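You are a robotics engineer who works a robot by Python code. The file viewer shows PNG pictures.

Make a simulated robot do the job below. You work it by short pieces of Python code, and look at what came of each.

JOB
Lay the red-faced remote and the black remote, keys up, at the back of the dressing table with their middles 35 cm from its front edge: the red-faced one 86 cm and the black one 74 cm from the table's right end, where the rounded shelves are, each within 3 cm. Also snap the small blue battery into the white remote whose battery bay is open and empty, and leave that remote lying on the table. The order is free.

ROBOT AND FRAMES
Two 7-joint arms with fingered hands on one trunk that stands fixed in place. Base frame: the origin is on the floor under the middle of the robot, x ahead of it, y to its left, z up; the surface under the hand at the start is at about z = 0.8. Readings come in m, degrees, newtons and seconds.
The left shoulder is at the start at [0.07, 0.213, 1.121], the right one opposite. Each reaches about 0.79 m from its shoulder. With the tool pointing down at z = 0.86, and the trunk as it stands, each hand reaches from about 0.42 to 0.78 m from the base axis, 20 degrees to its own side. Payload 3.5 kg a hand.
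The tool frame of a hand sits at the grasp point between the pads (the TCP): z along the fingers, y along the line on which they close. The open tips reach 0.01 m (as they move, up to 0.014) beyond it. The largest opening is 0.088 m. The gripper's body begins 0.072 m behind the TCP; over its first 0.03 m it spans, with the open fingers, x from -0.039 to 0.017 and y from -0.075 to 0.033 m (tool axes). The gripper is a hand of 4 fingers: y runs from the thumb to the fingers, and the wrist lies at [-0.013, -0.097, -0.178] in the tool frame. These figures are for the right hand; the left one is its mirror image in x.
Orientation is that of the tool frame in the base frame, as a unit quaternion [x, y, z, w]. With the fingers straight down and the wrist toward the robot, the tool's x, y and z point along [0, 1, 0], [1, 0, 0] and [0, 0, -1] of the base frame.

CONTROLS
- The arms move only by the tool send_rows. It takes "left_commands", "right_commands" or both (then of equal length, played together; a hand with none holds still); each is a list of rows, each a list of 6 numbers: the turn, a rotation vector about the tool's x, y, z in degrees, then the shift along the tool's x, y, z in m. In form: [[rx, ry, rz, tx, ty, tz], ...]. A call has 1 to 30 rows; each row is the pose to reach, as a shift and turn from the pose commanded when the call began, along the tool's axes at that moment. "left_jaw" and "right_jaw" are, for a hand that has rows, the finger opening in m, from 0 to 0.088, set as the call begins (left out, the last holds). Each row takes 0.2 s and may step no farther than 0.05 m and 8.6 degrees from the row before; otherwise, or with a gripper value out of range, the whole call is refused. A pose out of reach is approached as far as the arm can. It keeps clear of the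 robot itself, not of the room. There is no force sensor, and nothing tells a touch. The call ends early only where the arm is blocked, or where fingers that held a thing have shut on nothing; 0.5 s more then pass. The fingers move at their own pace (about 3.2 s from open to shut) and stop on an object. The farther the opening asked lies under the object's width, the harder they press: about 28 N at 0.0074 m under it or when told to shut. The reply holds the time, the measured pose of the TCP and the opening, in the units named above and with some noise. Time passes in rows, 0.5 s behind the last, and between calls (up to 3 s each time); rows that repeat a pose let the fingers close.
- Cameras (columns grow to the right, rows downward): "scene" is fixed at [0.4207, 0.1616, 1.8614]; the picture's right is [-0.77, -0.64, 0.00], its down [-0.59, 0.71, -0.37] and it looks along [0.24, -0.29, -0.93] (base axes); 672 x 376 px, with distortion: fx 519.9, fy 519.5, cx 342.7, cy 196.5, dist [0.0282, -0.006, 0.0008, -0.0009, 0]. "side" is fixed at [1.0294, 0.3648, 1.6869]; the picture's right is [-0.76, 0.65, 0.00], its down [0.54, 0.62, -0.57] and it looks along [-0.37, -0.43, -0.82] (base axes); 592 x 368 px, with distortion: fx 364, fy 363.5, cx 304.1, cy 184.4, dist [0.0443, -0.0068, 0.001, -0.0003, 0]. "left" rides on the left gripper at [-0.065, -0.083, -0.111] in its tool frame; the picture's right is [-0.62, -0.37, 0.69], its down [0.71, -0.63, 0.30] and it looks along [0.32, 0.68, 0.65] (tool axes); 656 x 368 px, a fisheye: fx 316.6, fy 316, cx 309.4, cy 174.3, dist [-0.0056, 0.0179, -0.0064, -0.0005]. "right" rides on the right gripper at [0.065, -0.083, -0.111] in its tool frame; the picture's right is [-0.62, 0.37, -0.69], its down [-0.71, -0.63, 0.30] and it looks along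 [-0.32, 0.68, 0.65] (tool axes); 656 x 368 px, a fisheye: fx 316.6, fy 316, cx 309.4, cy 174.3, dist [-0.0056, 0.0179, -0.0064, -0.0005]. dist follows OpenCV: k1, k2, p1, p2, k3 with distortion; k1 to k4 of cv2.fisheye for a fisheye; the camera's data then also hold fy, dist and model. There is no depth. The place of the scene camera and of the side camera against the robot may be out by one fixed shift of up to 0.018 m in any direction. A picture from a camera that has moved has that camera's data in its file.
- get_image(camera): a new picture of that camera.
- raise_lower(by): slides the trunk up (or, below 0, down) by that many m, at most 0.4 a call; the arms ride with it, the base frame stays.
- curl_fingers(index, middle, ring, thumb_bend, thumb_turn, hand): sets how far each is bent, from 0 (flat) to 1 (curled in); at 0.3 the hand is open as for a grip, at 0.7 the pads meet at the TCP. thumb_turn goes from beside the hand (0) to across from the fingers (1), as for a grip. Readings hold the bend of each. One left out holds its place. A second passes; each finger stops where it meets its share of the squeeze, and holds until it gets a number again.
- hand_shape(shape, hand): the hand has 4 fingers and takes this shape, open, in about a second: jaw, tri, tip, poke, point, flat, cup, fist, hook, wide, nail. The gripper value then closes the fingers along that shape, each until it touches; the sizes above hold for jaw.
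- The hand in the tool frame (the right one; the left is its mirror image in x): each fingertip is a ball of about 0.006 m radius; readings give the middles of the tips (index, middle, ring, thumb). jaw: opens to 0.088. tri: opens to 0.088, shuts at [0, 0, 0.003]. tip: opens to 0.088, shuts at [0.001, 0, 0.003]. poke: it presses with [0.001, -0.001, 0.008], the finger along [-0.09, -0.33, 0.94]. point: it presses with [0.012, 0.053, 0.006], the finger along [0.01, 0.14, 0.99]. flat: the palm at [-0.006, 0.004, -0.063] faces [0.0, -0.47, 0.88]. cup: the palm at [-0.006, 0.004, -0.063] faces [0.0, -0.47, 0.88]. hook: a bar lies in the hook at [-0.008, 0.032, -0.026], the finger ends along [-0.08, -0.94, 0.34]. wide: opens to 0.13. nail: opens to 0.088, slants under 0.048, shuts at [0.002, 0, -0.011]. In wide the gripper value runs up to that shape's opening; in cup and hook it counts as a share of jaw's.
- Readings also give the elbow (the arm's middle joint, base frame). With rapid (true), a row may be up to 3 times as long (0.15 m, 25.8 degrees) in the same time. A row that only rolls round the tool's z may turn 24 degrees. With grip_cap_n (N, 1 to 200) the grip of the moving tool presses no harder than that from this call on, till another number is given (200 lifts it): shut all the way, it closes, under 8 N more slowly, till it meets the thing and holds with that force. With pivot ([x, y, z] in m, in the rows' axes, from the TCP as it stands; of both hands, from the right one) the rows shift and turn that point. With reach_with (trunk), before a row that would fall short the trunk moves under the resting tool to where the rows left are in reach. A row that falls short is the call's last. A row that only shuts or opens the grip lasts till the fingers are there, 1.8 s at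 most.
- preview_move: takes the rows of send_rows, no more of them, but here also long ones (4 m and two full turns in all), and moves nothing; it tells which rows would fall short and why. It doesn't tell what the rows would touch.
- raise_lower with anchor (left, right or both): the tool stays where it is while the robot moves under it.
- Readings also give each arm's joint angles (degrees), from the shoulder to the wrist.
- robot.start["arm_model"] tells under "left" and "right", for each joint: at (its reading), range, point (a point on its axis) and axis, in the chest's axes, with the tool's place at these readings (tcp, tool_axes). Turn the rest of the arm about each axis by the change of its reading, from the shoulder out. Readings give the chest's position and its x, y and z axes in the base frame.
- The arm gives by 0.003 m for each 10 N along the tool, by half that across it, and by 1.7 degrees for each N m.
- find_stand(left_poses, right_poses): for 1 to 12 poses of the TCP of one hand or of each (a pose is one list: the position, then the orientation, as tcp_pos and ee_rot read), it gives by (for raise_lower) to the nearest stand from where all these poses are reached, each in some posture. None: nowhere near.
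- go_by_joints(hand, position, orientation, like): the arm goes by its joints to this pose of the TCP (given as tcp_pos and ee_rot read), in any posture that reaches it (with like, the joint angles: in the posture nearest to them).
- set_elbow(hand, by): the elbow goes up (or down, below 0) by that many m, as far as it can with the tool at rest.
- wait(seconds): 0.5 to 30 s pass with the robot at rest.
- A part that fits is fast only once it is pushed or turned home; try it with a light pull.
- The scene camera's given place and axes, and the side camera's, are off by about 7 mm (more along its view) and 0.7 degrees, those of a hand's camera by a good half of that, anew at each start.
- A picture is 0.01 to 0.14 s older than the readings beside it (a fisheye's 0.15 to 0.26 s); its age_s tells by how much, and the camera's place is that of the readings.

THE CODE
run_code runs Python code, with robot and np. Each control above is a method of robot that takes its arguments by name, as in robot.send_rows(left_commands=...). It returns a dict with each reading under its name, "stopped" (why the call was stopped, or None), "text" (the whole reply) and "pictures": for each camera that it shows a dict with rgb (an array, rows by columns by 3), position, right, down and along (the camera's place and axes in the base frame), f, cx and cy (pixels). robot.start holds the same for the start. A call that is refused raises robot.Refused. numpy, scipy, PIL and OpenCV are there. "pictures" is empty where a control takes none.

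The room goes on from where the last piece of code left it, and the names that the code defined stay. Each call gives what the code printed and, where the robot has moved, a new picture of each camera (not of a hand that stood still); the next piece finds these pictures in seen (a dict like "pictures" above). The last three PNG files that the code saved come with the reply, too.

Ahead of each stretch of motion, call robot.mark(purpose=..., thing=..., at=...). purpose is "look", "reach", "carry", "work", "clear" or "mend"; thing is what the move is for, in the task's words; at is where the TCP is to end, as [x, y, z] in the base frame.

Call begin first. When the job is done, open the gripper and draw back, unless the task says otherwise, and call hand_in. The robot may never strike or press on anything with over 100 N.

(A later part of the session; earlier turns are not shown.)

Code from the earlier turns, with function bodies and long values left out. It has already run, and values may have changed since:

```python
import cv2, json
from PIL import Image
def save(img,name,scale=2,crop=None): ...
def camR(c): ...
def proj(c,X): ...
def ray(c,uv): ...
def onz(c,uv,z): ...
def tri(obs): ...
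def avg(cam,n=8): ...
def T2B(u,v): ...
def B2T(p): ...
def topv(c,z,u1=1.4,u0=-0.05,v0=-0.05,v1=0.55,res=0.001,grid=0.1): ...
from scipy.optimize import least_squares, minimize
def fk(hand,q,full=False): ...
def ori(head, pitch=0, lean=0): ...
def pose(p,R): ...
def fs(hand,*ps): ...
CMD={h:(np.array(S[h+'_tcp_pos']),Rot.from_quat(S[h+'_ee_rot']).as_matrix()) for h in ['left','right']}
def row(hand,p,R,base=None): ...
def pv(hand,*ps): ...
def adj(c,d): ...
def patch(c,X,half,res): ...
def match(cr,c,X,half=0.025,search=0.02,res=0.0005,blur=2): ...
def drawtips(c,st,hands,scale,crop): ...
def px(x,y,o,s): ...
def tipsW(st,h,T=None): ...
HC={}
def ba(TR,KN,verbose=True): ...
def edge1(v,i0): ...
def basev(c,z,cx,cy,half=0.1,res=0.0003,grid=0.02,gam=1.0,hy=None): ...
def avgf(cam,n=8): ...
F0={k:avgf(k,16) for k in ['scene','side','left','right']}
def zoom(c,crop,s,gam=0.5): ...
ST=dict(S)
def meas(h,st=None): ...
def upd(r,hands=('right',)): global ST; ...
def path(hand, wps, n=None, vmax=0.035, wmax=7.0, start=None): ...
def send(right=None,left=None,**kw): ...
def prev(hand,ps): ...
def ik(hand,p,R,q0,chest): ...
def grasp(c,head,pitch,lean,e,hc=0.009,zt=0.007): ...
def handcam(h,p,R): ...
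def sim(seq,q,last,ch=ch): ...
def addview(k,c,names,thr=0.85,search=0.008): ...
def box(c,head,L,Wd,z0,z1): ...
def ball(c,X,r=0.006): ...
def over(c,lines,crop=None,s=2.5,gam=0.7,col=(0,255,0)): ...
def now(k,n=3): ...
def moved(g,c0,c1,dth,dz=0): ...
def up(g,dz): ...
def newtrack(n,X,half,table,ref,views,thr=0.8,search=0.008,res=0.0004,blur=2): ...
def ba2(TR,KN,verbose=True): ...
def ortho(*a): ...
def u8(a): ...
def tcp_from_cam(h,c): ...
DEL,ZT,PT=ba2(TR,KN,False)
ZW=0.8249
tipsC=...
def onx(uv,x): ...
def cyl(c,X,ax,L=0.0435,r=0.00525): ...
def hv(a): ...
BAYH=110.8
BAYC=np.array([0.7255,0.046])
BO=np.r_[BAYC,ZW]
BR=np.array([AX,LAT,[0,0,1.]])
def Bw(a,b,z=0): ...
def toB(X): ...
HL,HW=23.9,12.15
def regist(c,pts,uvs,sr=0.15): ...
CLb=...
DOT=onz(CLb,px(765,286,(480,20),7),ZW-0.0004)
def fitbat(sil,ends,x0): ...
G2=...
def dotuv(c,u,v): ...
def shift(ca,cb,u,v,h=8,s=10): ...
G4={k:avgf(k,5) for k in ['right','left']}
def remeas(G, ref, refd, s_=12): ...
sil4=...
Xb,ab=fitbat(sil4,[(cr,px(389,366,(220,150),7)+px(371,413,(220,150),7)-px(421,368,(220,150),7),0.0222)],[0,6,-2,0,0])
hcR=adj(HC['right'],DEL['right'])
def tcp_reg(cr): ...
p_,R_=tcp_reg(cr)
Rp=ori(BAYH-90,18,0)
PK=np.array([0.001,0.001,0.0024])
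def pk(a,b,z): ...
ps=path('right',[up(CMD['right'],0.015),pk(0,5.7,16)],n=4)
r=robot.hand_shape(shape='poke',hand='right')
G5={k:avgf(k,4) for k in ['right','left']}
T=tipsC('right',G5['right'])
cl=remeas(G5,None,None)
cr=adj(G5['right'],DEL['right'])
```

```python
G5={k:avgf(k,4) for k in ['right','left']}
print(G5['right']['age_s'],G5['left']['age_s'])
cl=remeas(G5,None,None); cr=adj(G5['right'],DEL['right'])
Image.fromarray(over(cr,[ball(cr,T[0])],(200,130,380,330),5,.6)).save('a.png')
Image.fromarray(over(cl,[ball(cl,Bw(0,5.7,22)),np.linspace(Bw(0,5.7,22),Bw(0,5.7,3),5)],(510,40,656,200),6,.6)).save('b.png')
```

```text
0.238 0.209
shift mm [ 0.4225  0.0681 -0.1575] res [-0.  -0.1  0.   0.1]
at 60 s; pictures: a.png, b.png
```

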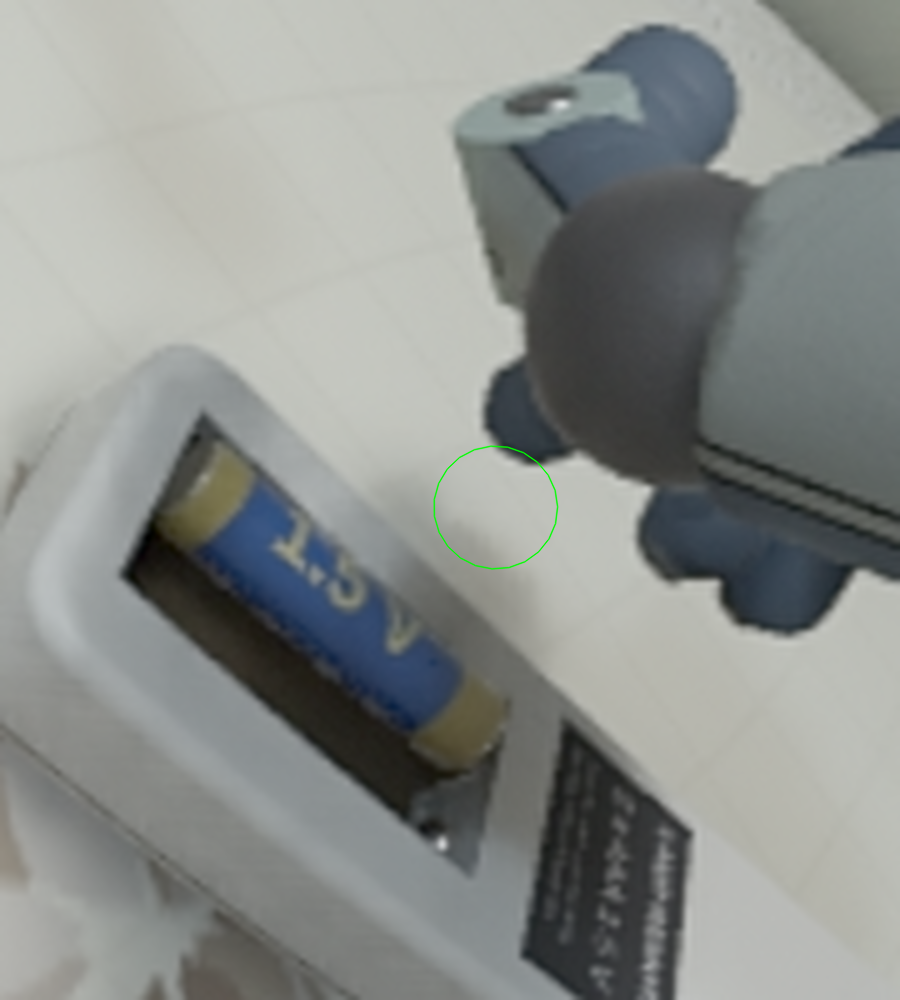

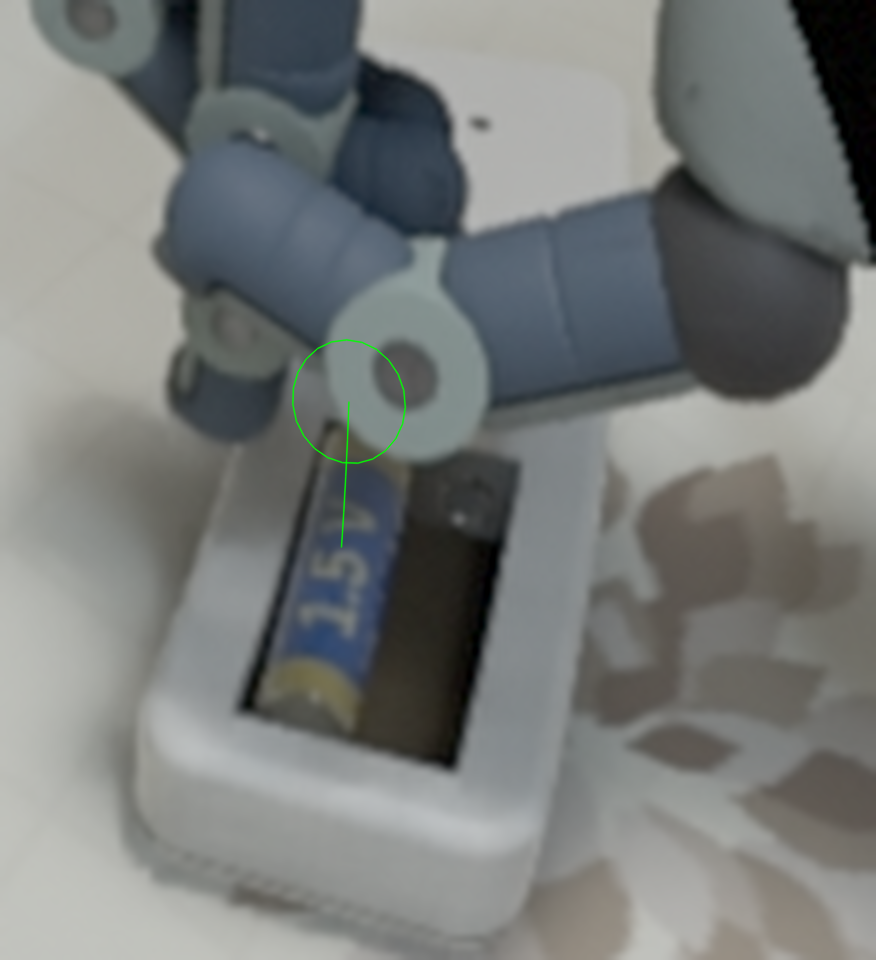

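```python
send(right=path('right',[pk(-0.5,5.0,8)],n=2))
G5={k:avgf(k,4) for k in ['right','left']}
T=tipsC('right',G5['right']); print(toB(T))
cl=remeas(G5,None,None); cr=adj(G5['right'],DEL['right'])
Image.fromarray(over(cr,[ball(cr,T[0])],(200,130,380,330),6,.6)).save('a.png')
Image.fromarray(over(cl,[ball(cl,Bw(0,5.7,13)),np.linspace(Bw(0,5.7,13),Bw(0,5.7,3),5)],(510,40,656,200),7,.6)).save('b.png')
```

```text
t 61.4 stopped None chest [0.0054, 0.0006, 0.9902]
right [0.7305 0.046  0.8414] err mm [1.4 0.2 0.5] deg [ 0.01 -0.03 -0.01] open 0.0 bend [0.71, 0.93, 0.95, 1.0, 1.0] 
  tips [[0.0017, 0.0009, 0.0028], [-0.0082, -0.0028, -0.0394], [-0.0213, -0.0056, -0.045], [0.0054, -0.0035, -0.0337]] 
  q [112.3, -10.6, 31.1, 49.0, 14.9, -6.9, -21.9] elbow [0.3427, -0.1456, 1.0782]
[[  2.1157   6.5187  12.1576]
 [ -7.8899  -9.9461  51.162 ]
 [-21.0002 -14.3373  55.5946]
 [  5.7262  -8.8553  45.5628]]
shift mm [ 0.395  -0.0155 -0.1098] res [-0.  -0.1  0.   0.1]
at 61 s; pictures: scene, right, side, a.png, b.png
```

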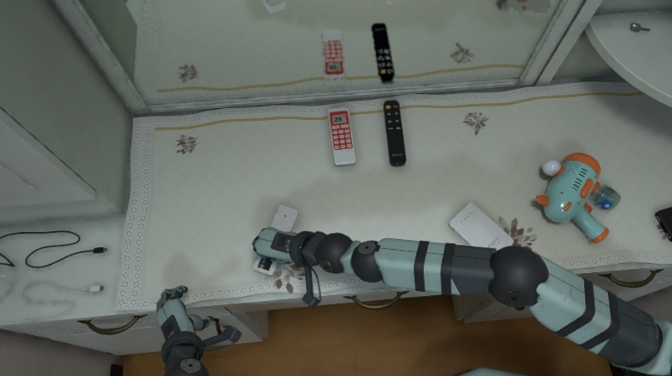

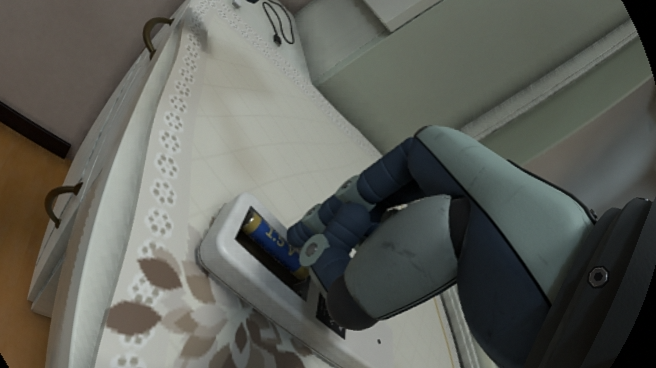

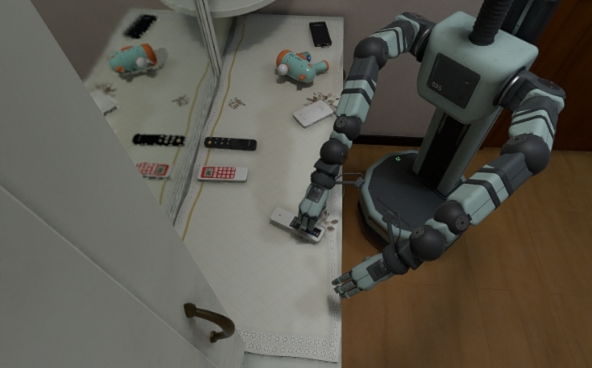

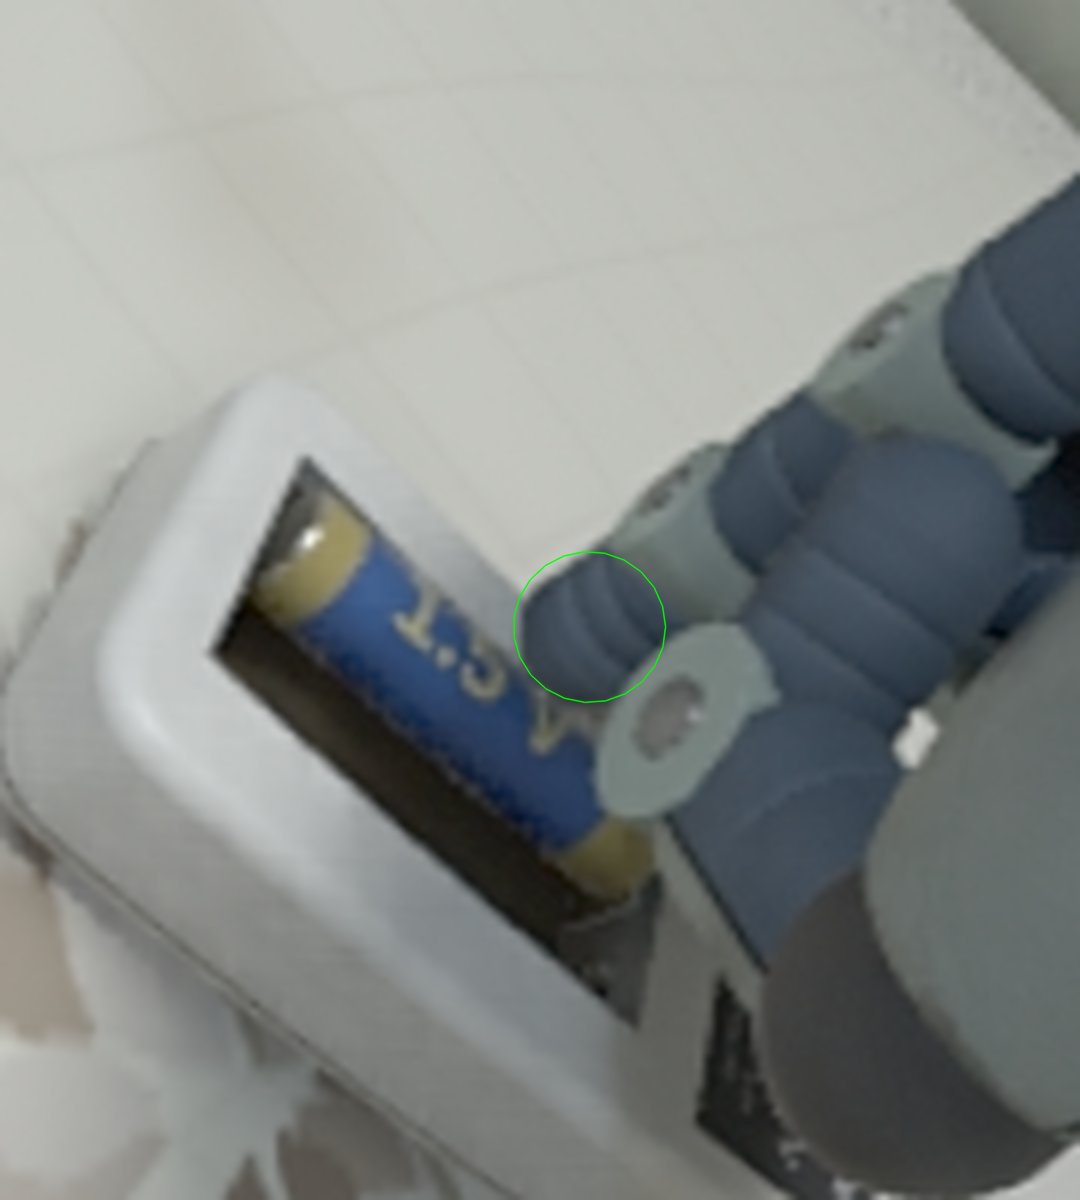

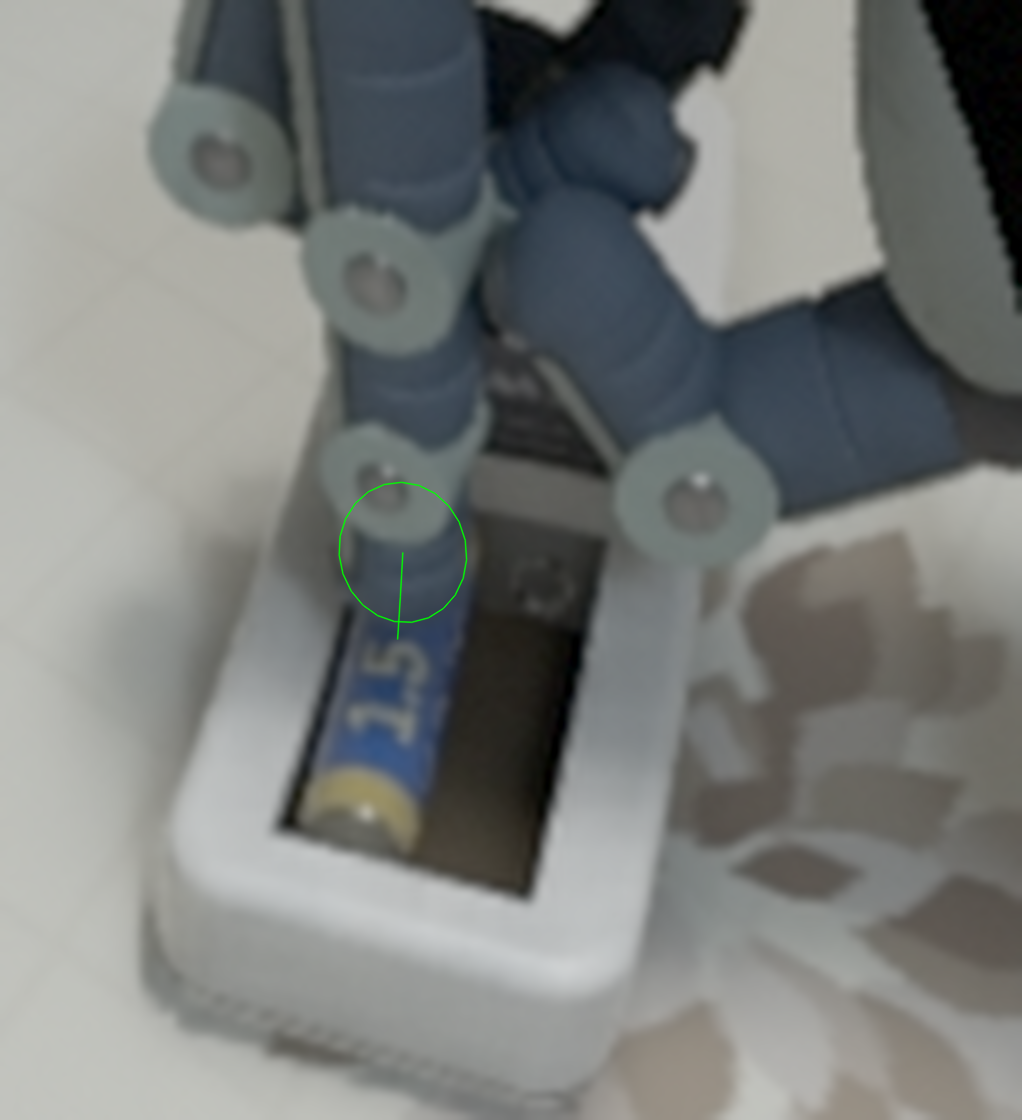

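```python
robot.mark(purpose='work',thing='small blue battery, pressed home',at=list(map(float,pk(-0.5,5.3,-6.5)[0])))
send(right=[pk(-0.5,5.3,z) for z in (5.5,2.5,0,-2.5,-5,-6.5)])
G6={k:avgf(k,4) for k in ['right','left']}
T=tipsC('right',G6['right']); print(toB(T))
cl=remeas(G6,None,None); cr=adj(G6['right'],DEL['right'])
Image.fromarray(over(cr,[ball(cr,T[0])],(200,130,380,330),6,.6)).save('a.png')
Image.fromarray(over(cl,[],(510,40,656,200),7,.6)).save('b.png')
```

```text
t 63.0 stopped None chest [0.0041, 0.0005, 0.9904]
right [0.7303 0.0455 0.8304] err mm [ 0.9 -0.4  4. ] deg [ 0.28 -0.24  0.11] open 0.0 bend [0.71, 0.93, 0.95, 1.0, 1.0] 
  tips [[0.0017, 0.0009, 0.0028], [-0.0082, -0.0028, -0.0394], [-0.0213, -0.0056, -0.045], [0.0054, -0.0035, -0.0337]] 
  q [111.1, -10.5, 30.7, 49.1, 14.3, -5.5, -21.9] elbow [0.3496, -0.1436, 1.0699]
[[  0.9782   7.0225   1.7772]
 [ -9.0121  -9.6841  40.6825]
 [-22.1198 -14.107   45.0913]
 [  4.6023  -8.5543  35.0868]]
shift mm [ 0.1735 -1.3851  0.7731] res [-0. -0.  0.  0.]
at 63 s; pictures: scene, right, side, a.png, b.png
```

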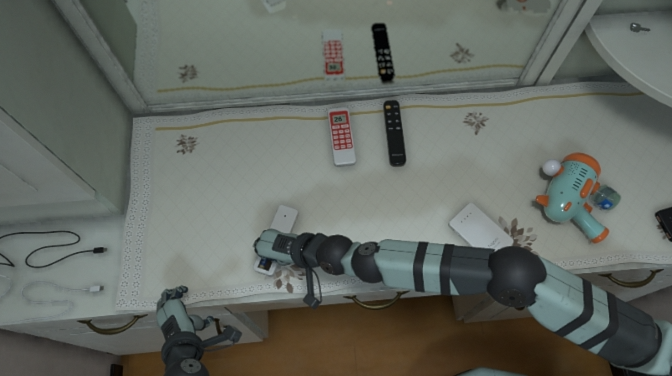

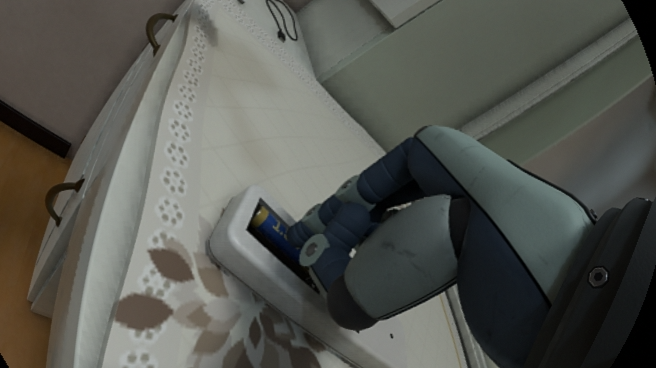

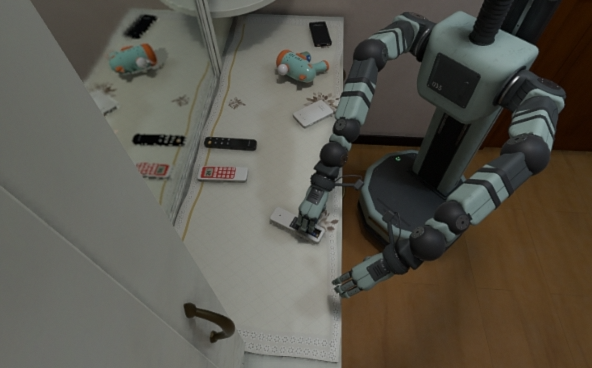

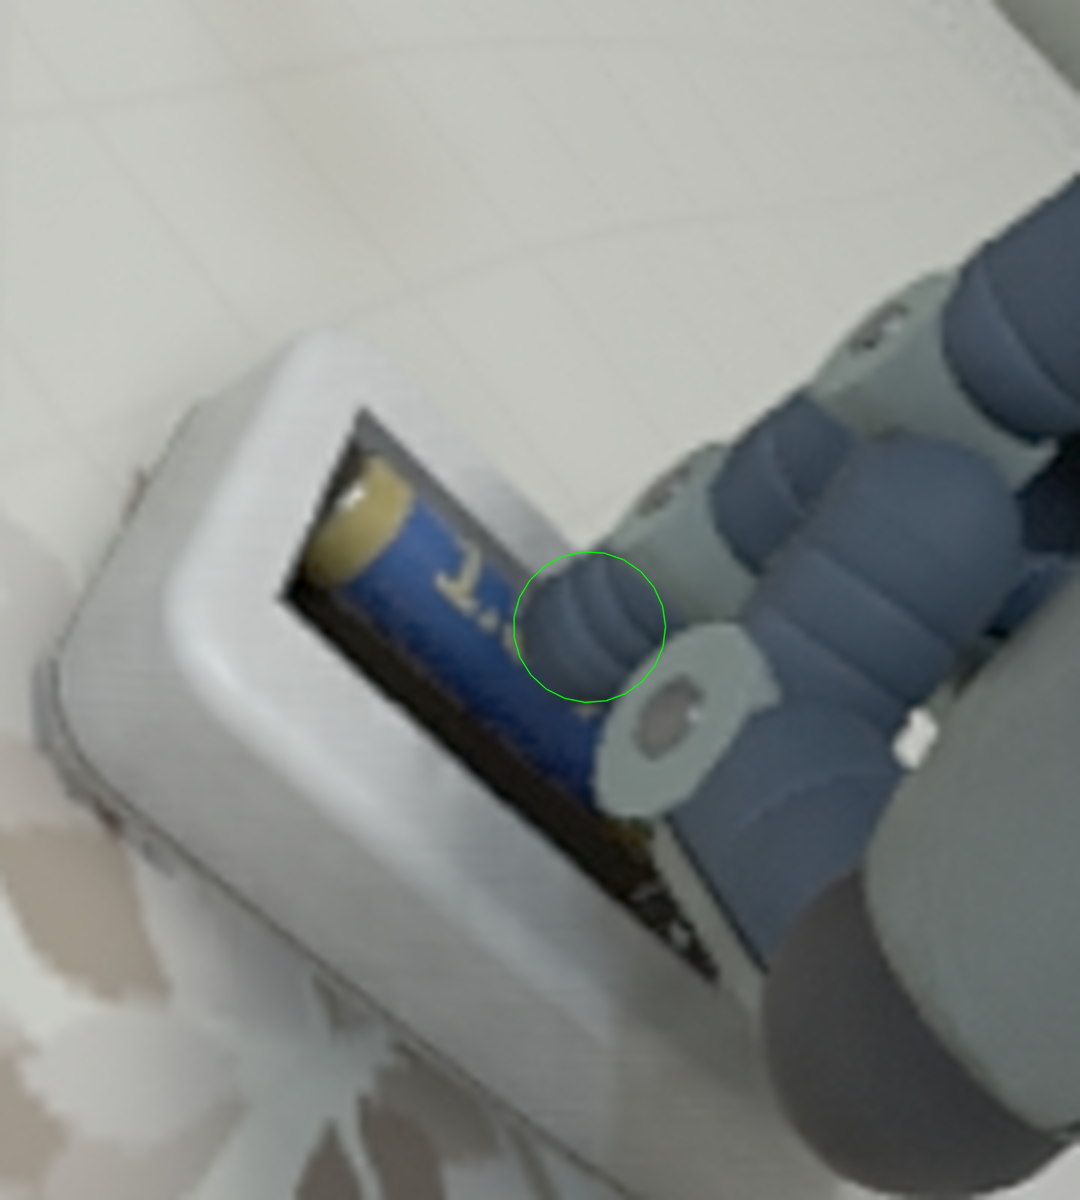

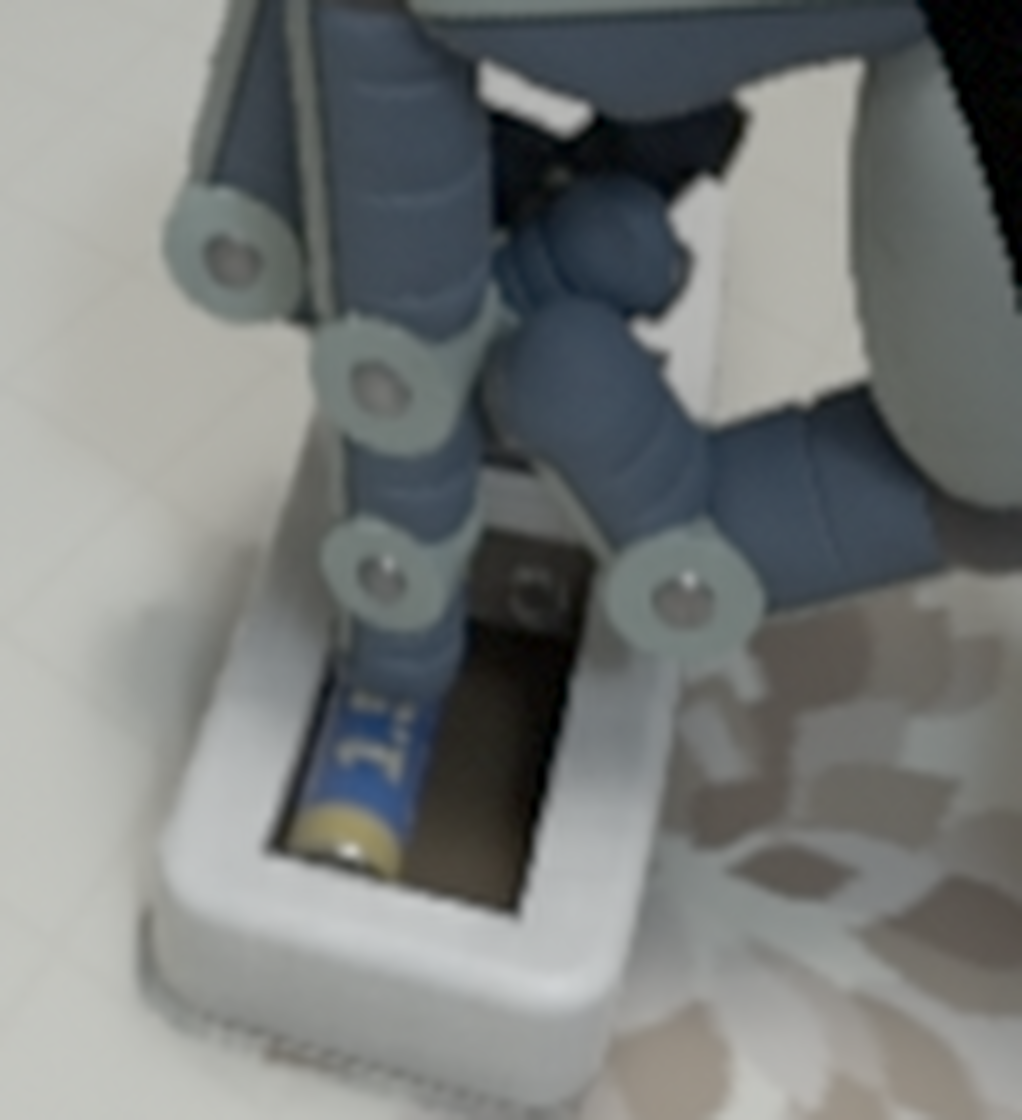

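```python
def relcam(c,x):
    # camera as seen from the remote that has moved by x (shift, rotvec about the bay centre)
    R=cv2.Rodrigues(np.array(x[3:6]))[0]; c2=dict(c); c2['position']=BO+R.T@(c['position']-BO-x[:3]); c2['right'],c2['down'],c2['along']=(R.T@camR(c)).T; return c2
def joint(G,Lp,Luv,Rp_,Ruv):
    cl=dict(CLb); cl['rgb']=G['left']['rgb']; cr=adj(G['right'],DEL['right'])
    def cams(x): return relcam(cl,x),relcam(adj(cr,x[6:]),x)
    def f(x):
        a,b=cams(x); return np.r_[((proj(a,np.array(Lp))-np.array(Luv))/.3).ravel(),((proj(b,np.array(Rp_))-np.array(Ruv))/.3).ravel(),x[:3]/.003,x[3:6]/.05,x[6:9]/.002,x[9:]/np.radians(.2)]
    s=least_squares(f,np.zeros(12),x_scale=.01); print('remote moved',BR@s.x[:3]*1000,np.degrees(BR@s.x[3:6]),'res',np.round(s.fun[:-12]*.3,1)); return cams(s.x)
pL=lambda x,y:px(x,y,(510,40),7); pR=lambda x,y:px(x,y,(200,130),6)
cl,cr=joint(G5,[Bw(HL,HW),Bw(HL,-HW),Bw(-HL,-HW)],[pL(271,829),pL(531,901),pL(607,538)],[Bw(HL,HW),Bw(HL,-HW),Bw(-HL,-HW),DOT],[pR(304,454),pR(208,653),pR(638,1030),dotuv(G5['right'],379,341)])
fitbat([(cr,pR(*p)) for p in [(340,510),(372,538),(440,603),(262,607),(292,634),(400,728),(545,848)]]+[(cl,pL(*p)) for p in [(303,795),(330,705),(420,828),(440,745)]],[(cr,pR(310,540)+[-4.6,-0.3],0.0222)],[0,6,-2,0,0])
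cl,cr=joint(G6,[Bw(HL,HW),Bw(HL,-HW),Bw(-HL,-HW)],[pL(261,852),pL(520,919),pL(597,549)],[Bw(HL,HW),Bw(HL,-HW),Bw(-HL,-HW),DOT],[pR(362,404),pR(277,598),pR(719,989),dotuv(G6['right'],391,336)])
Xb,ab=fitbat([(cr,pR(*p)) for p in [(385,465),(415,493),(480,556),(315,577),(340,600),(450,700),(570,803)]]+[(cl,pL(*p)) for p in [(293,828),(318,745),(405,855),(428,765)]],[(cr,pR(355,495)+[-4.6,-0.3],0.0222)],[0,6,-4,0,0])
Image.fromarray(np.hstack([over(cr,cyl(cr,Xb+ab*.0005,ab)+box(BAYC,BAYH,.0478,.0243,ZW-.012,ZW),(220,170,360,300),5.5,.5),over(cl,cyl(cl,Xb+ab*.0005,ab)+box(BAYC,BAYH,.0478,.0243,ZW-.012,ZW),(520,70,640,200),5.5,.5)])).save('a.png')
```

```text
remote moved [ 0.4331 -0.4245  0.5807] [-0.0491  0.0653  0.0597] res [ 0.   0.2  0.1 -0.  -0.2 -0.1 -0.  -0.2  0.2  0.4 -0.2 -0.4  0.1  0.3]
battery a,b,z mm [-0.7702  5.3371 -1.3717] yaw,tilt deg [-0.6089 -2.4171] res [-1.3 -0.9 -2.  -1.1 -0.9 -0.4 -0.5  2.2  2.   2.3  1.9 -0.7  0.8]
remote moved [ 0.8961  0.3354 -1.3069] [ 1.2932 -0.8132  0.2418] res [ 0.1  0.1  0.1 -0.  -0.1 -0.1 -0.1 -0.3  0.2  0.5 -0.3 -0.5  0.1  0.4]
battery a,b,z mm [-0.5793  5.5565 -3.7929] yaw,tilt deg [-0.2452 -0.72  ] res [-1.  -0.8 -1.2 -0.4 -0.3  0.1 -0.5  1.   1.3  1.4  0.9 -1.2  1.2]
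at 63 s; pictures: a.png
```

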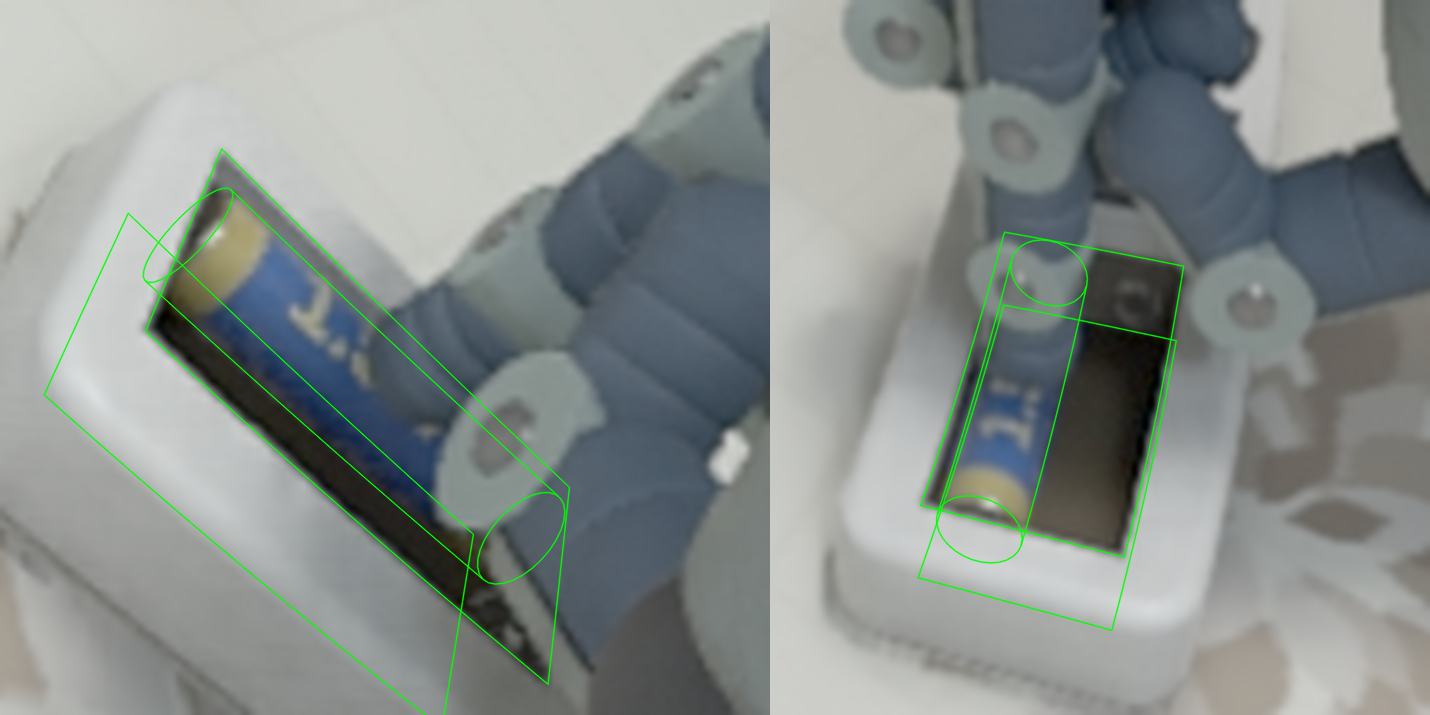

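```python
robot.mark(purpose='work',thing='small blue battery, pressed home',at=list(map(float,pk(-0.5,5.5,-11)[0])))
send(right=[pk(-0.5,5.5,z) for z in (-8,-9.5,-11)])
G7={k:avgf(k,4) for k in ['right','left']}
T=tipsC('right',G7['right']); print(toB(T))
Image.fromarray(zoom(G7['right'],(200,130,380,330),6,.6)).save('a.png')
Image.fromarray(zoom(G7['left'],(510,40,656,200),7,.6)).save('b.png')
```

```text
t 64.1 stopped None chest [0.004, 0.0005, 0.9904]
right [0.7293 0.0455 0.8254] err mm [-0.3 -0.4  3.5] deg [ 0.37 -0.3   0.12] open 0.0 bend [0.71, 0.93, 0.95, 1.0, 1.0] 
  tips [[0.0017, 0.0009, 0.0028], [-0.0082, -0.0028, -0.0394], [-0.0213, -0.0056, -0.045], [0.0054, -0.0035, -0.0337]] 
  q [110.8, -10.5, 30.6, 49.4, 14.1, -4.8, -21.9] elbow [0.3488, -0.1445, 1.0669]
[[  0.3307   6.3315  -3.2425]
 [ -9.6408 -10.4543  35.6335]
 [-22.7469 -14.8831  40.0409]
 [  3.9705  -9.3163  30.0321]]
at 64 s; pictures: scene, right, side, a.png, b.png
```

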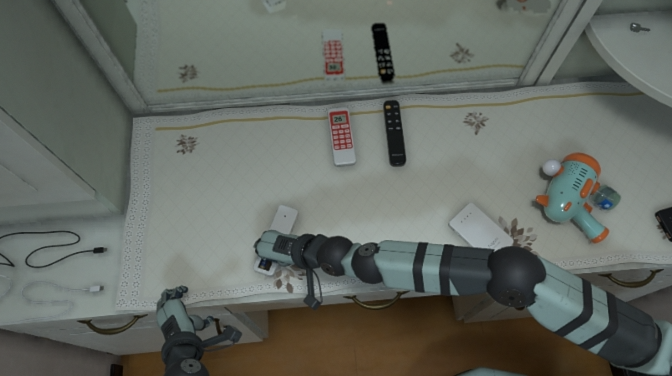

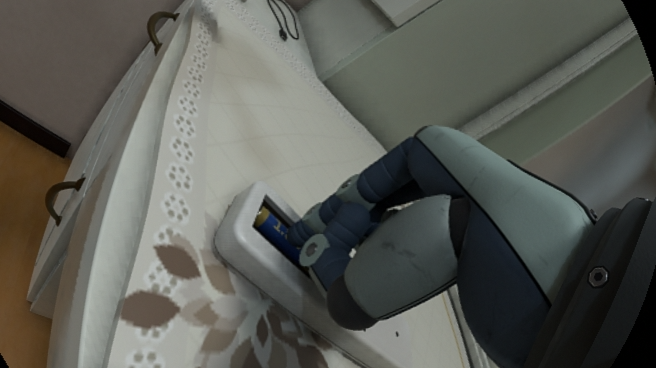

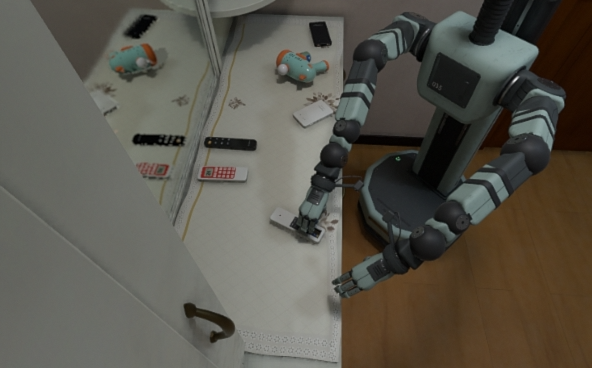

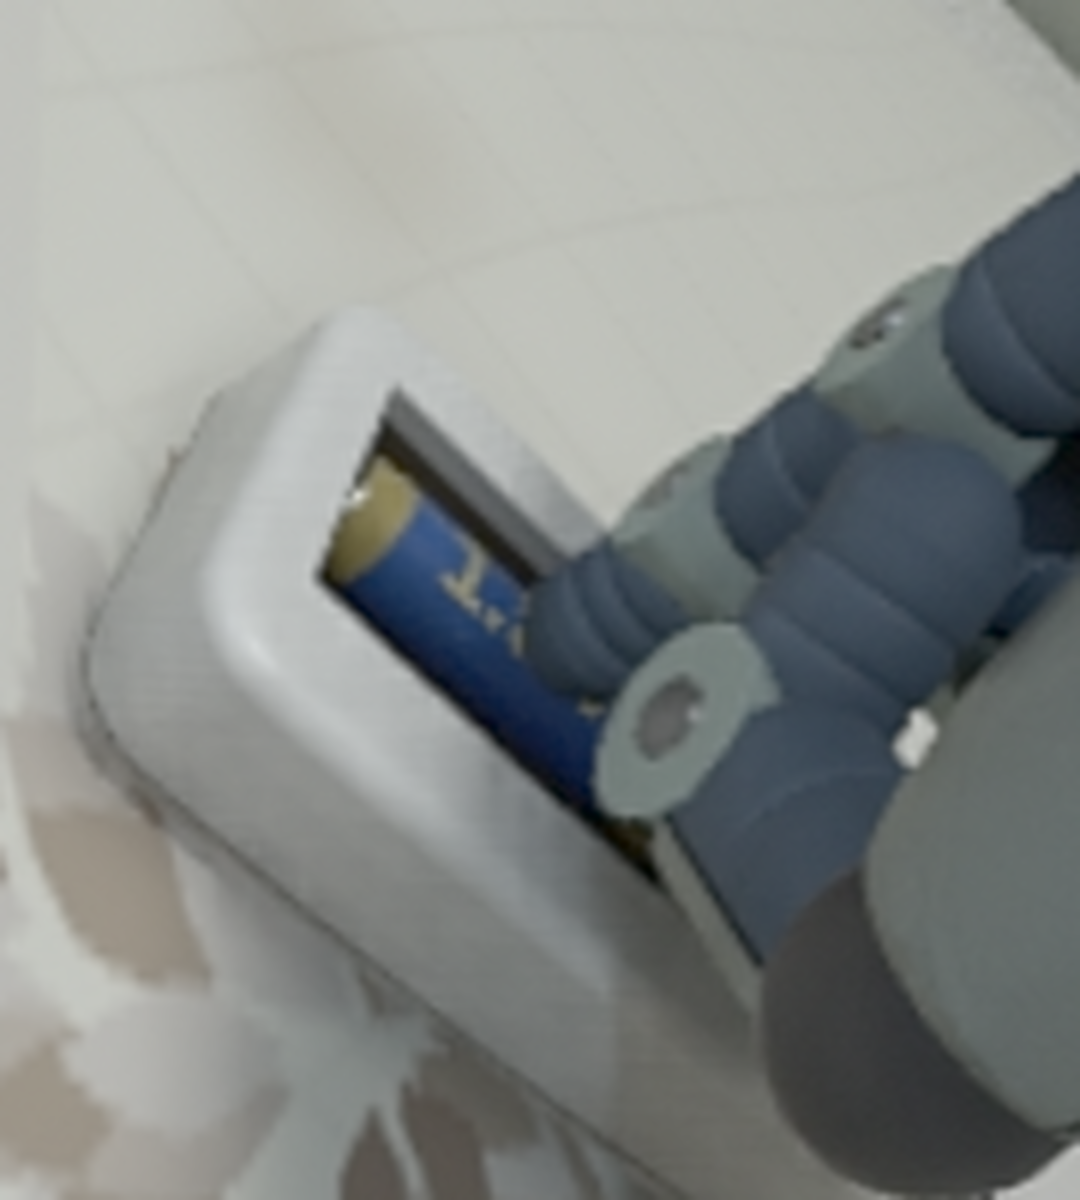

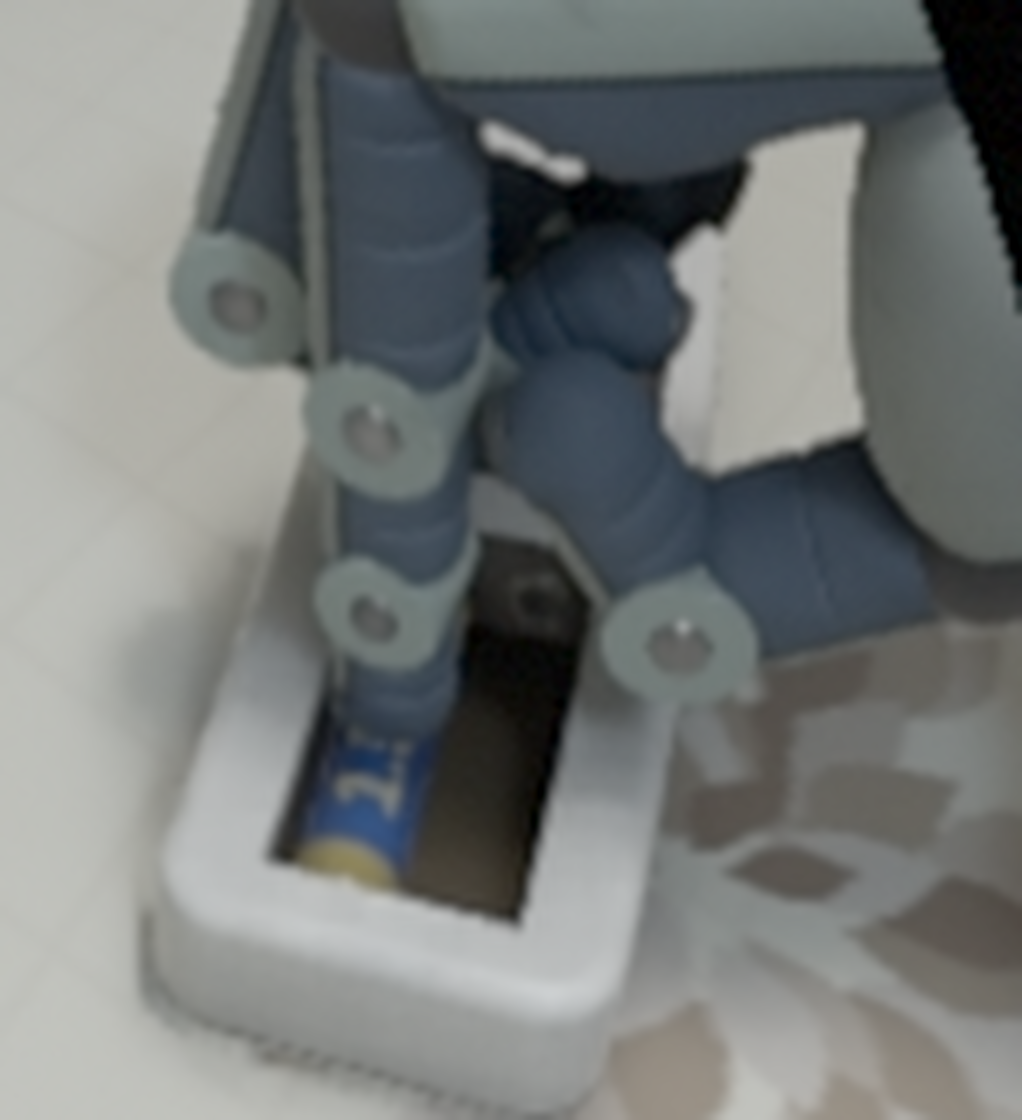

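```python
cl,cr=joint(G7,[Bw(HL,HW),Bw(HL,-HW)],[pL(264,861),pL(522,928)],[Bw(HL,HW),Bw(HL,-HW),DOT],[pR(396,383),pR(313,577),dotuv(G7['right'],397,334)])
Xb,ab=fitbat([(cr,pR(*p)) for p in [(393,462),(421,490),(485,552),(575,797)]]+[(cl,pL(*p)) for p in [(300,850),(322,765),(405,872),(428,790)]],[(cr,pR(357,495)+[-4.6,-0.3],0.0222)],[0,6,-7,0,0])
robot.mark(purpose='work',thing='small blue battery, light pull to check',at=list(map(float,pk(-0.5,2.5,-4)[0])))
send(right=[pk(-0.5,5.5,-7),pk(-0.5,5.2,-4.3),pk(-0.5,3.8,-4),pk(-0.5,2.5,-4)])
G8={k:avgf(k,4) for k in ['right','left']}
T=tipsC('right',G8['right']); print(toB(T))
Image.fromarray(zoom(G8['right'],(200,130,380,330),6,.6)).save('a.png')
Image.fromarray(zoom(G8['left'],(510,40,656,200),7,.6)).save('b.png')
```

```text
remote moved [ 0.3536  0.017  -2.6175] [ 0.8583 -1.4082 -0.0055] res [ 0.1 -0.1 -0.1  0.1 -0.1 -0.1  0.1  0.1  0.   0. ]
battery a,b,z mm [-0.3964  5.862  -7.0908] yaw,tilt deg [-1.2224 -0.3603] res [ 0.3 -0.1 -0.7 -0.3 -0.1  1.2 -0.   1.  -0.2  0.2]
t 65.2 stopped None chest [0.0049, 0.0025, 0.9913]
right [0.7279 0.0447 0.8289] err mm [ 1.1 -0.2  0. ] deg [ 0.07 -0.18 -0.18] open 0.0 bend [0.72, 0.93, 0.95, 1.0, 1.0] 
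  tips [[0.0014, -0.0006, 0.0012], [-0.0082, -0.0028, -0.0394], [-0.0213, -0.0056, -0.045], [0.0054, -0.0035, -0.0337]] 
  q [111.8, -10.2, 30.8, 50.6, 14.4, -4.9, -21.7] elbow [0.3455, -0.1439, 1.0734]
[[  1.7882   1.3436   2.412 ]
 [ -7.8941 -13.3133  40.317 ]
 [-21.0032 -17.7115  44.7462]
 [  5.7183 -12.2123  34.7108]]
at 65 s; pictures: scene, side, a.png, b.png
```

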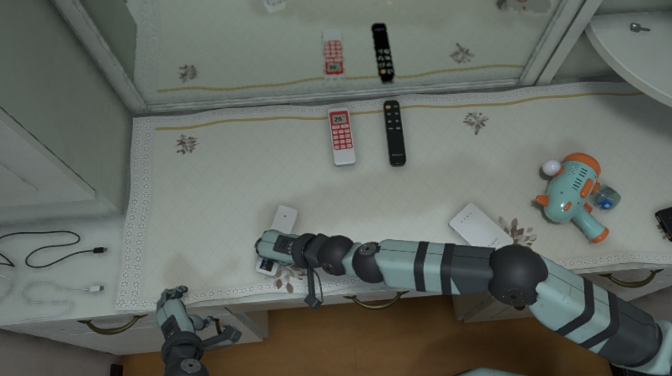

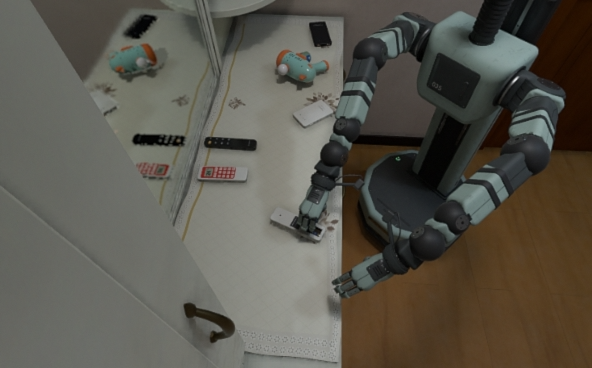

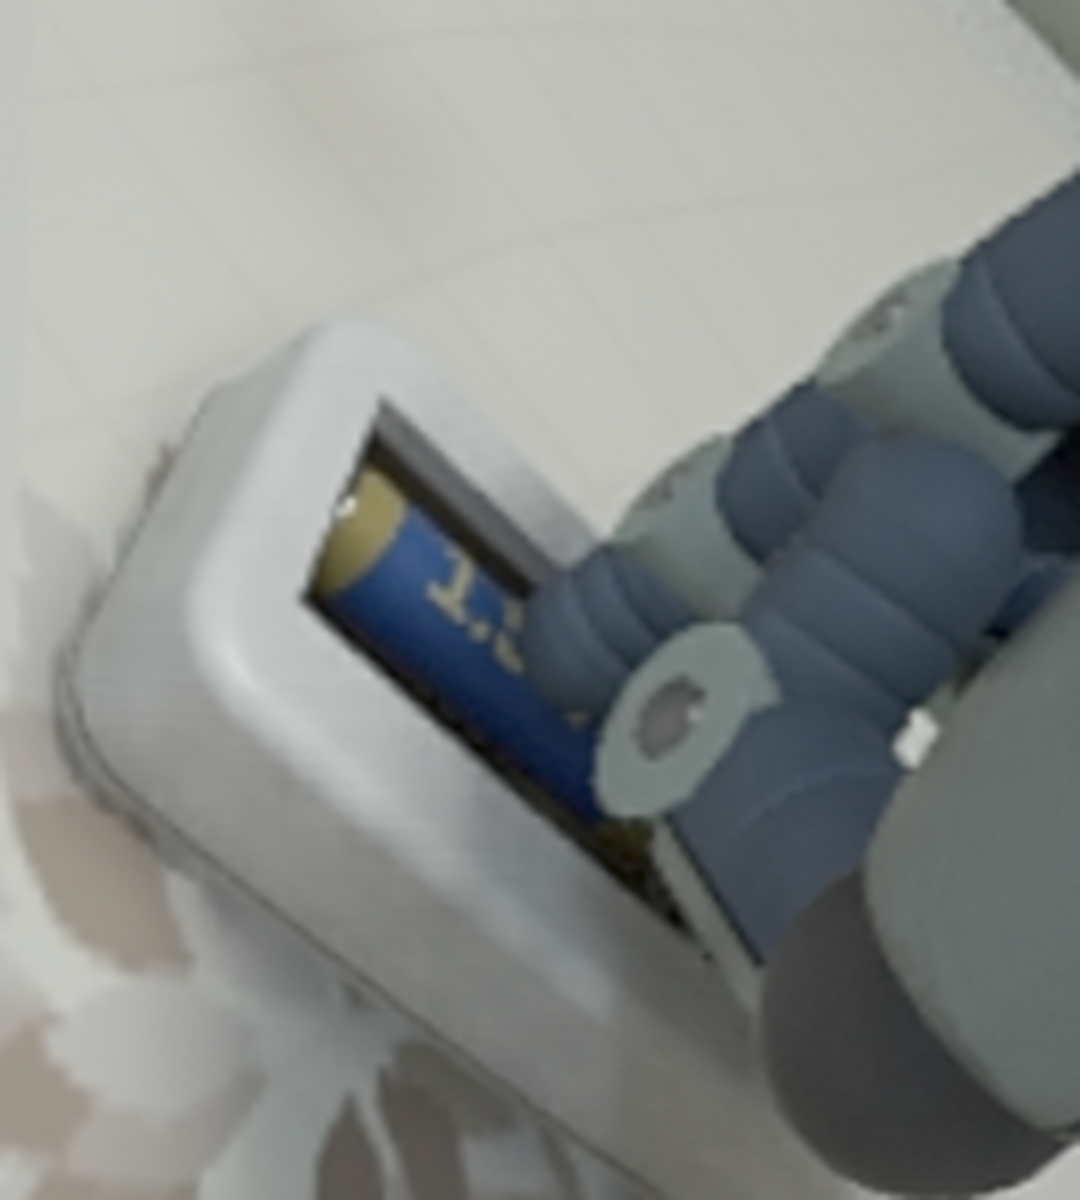

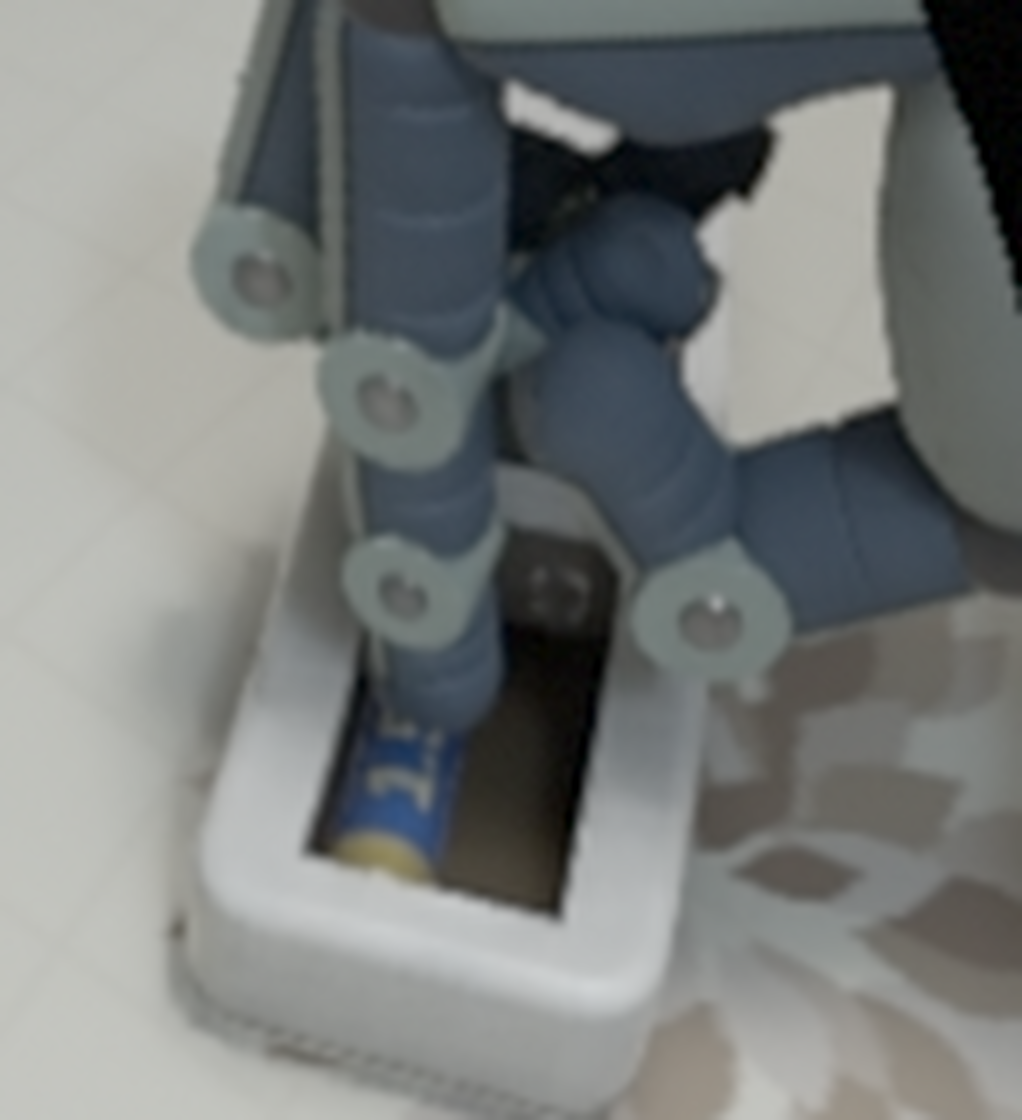

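```python
end=(np.array([0.62,-0.10,0.94]),ori(15,8,0))
ps=path('right',[pk(-0.5,2.5,25),pk(-0.5,0,80),end]); prev('right',ps)
if 'every row' in pv('right',*ps)['text']:
    robot.mark(purpose='clear',thing='white remote with the battery',at=list(map(float,end[0])))
    send(right=ps,right_jaw=0.088)
    G9={k:avgf(k,6) for k in ['left','scene','side']}
    Image.fromarray(np.hstack([zoom(G5['left'],(530,70,630,200),7,.6),zoom(G9['left'],(530,70,630,200),7,.6)])).save('b.png')
    Image.fromarray(u8(topv(adj(G9['scene'],DEL['scene']),ZT+0.018,1.15,0.6,-0.02,0.48,0.0005,0.05))).save('a.png')
    Image.fromarray(u8(np.vstack([topv(adj(F0['side'],DEL['side']),ZT),topv(adj(G9['side'],DEL['side']),ZT)]))).save('c.png')
```

```text
10 rows: every row is in reach
t 68.5 stopped None chest [0.0039, 0.0008, 0.9897]
right [ 0.6204 -0.0992  0.9406] err mm [0.4 0.8 0.6] deg [ 0.19 -0.07 -0.08] open 0.0 bend [0.71, 0.93, 0.95, 1.0, 1.0] 
  tips [[0.002, -0.0011, 0.0016], [-0.0082, -0.0028, -0.0394], [-0.0213, -0.0056, -0.045], [0.0054, -0.0035, -0.0337]] 
  q [144.0, 13.0, 32.7, 90.4, 24.3, -11.3, -21.6] elbow [0.259, -0.2643, 1.2139]
at 68 s; pictures: scene, right, side, b.png, a.png, c.png
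```

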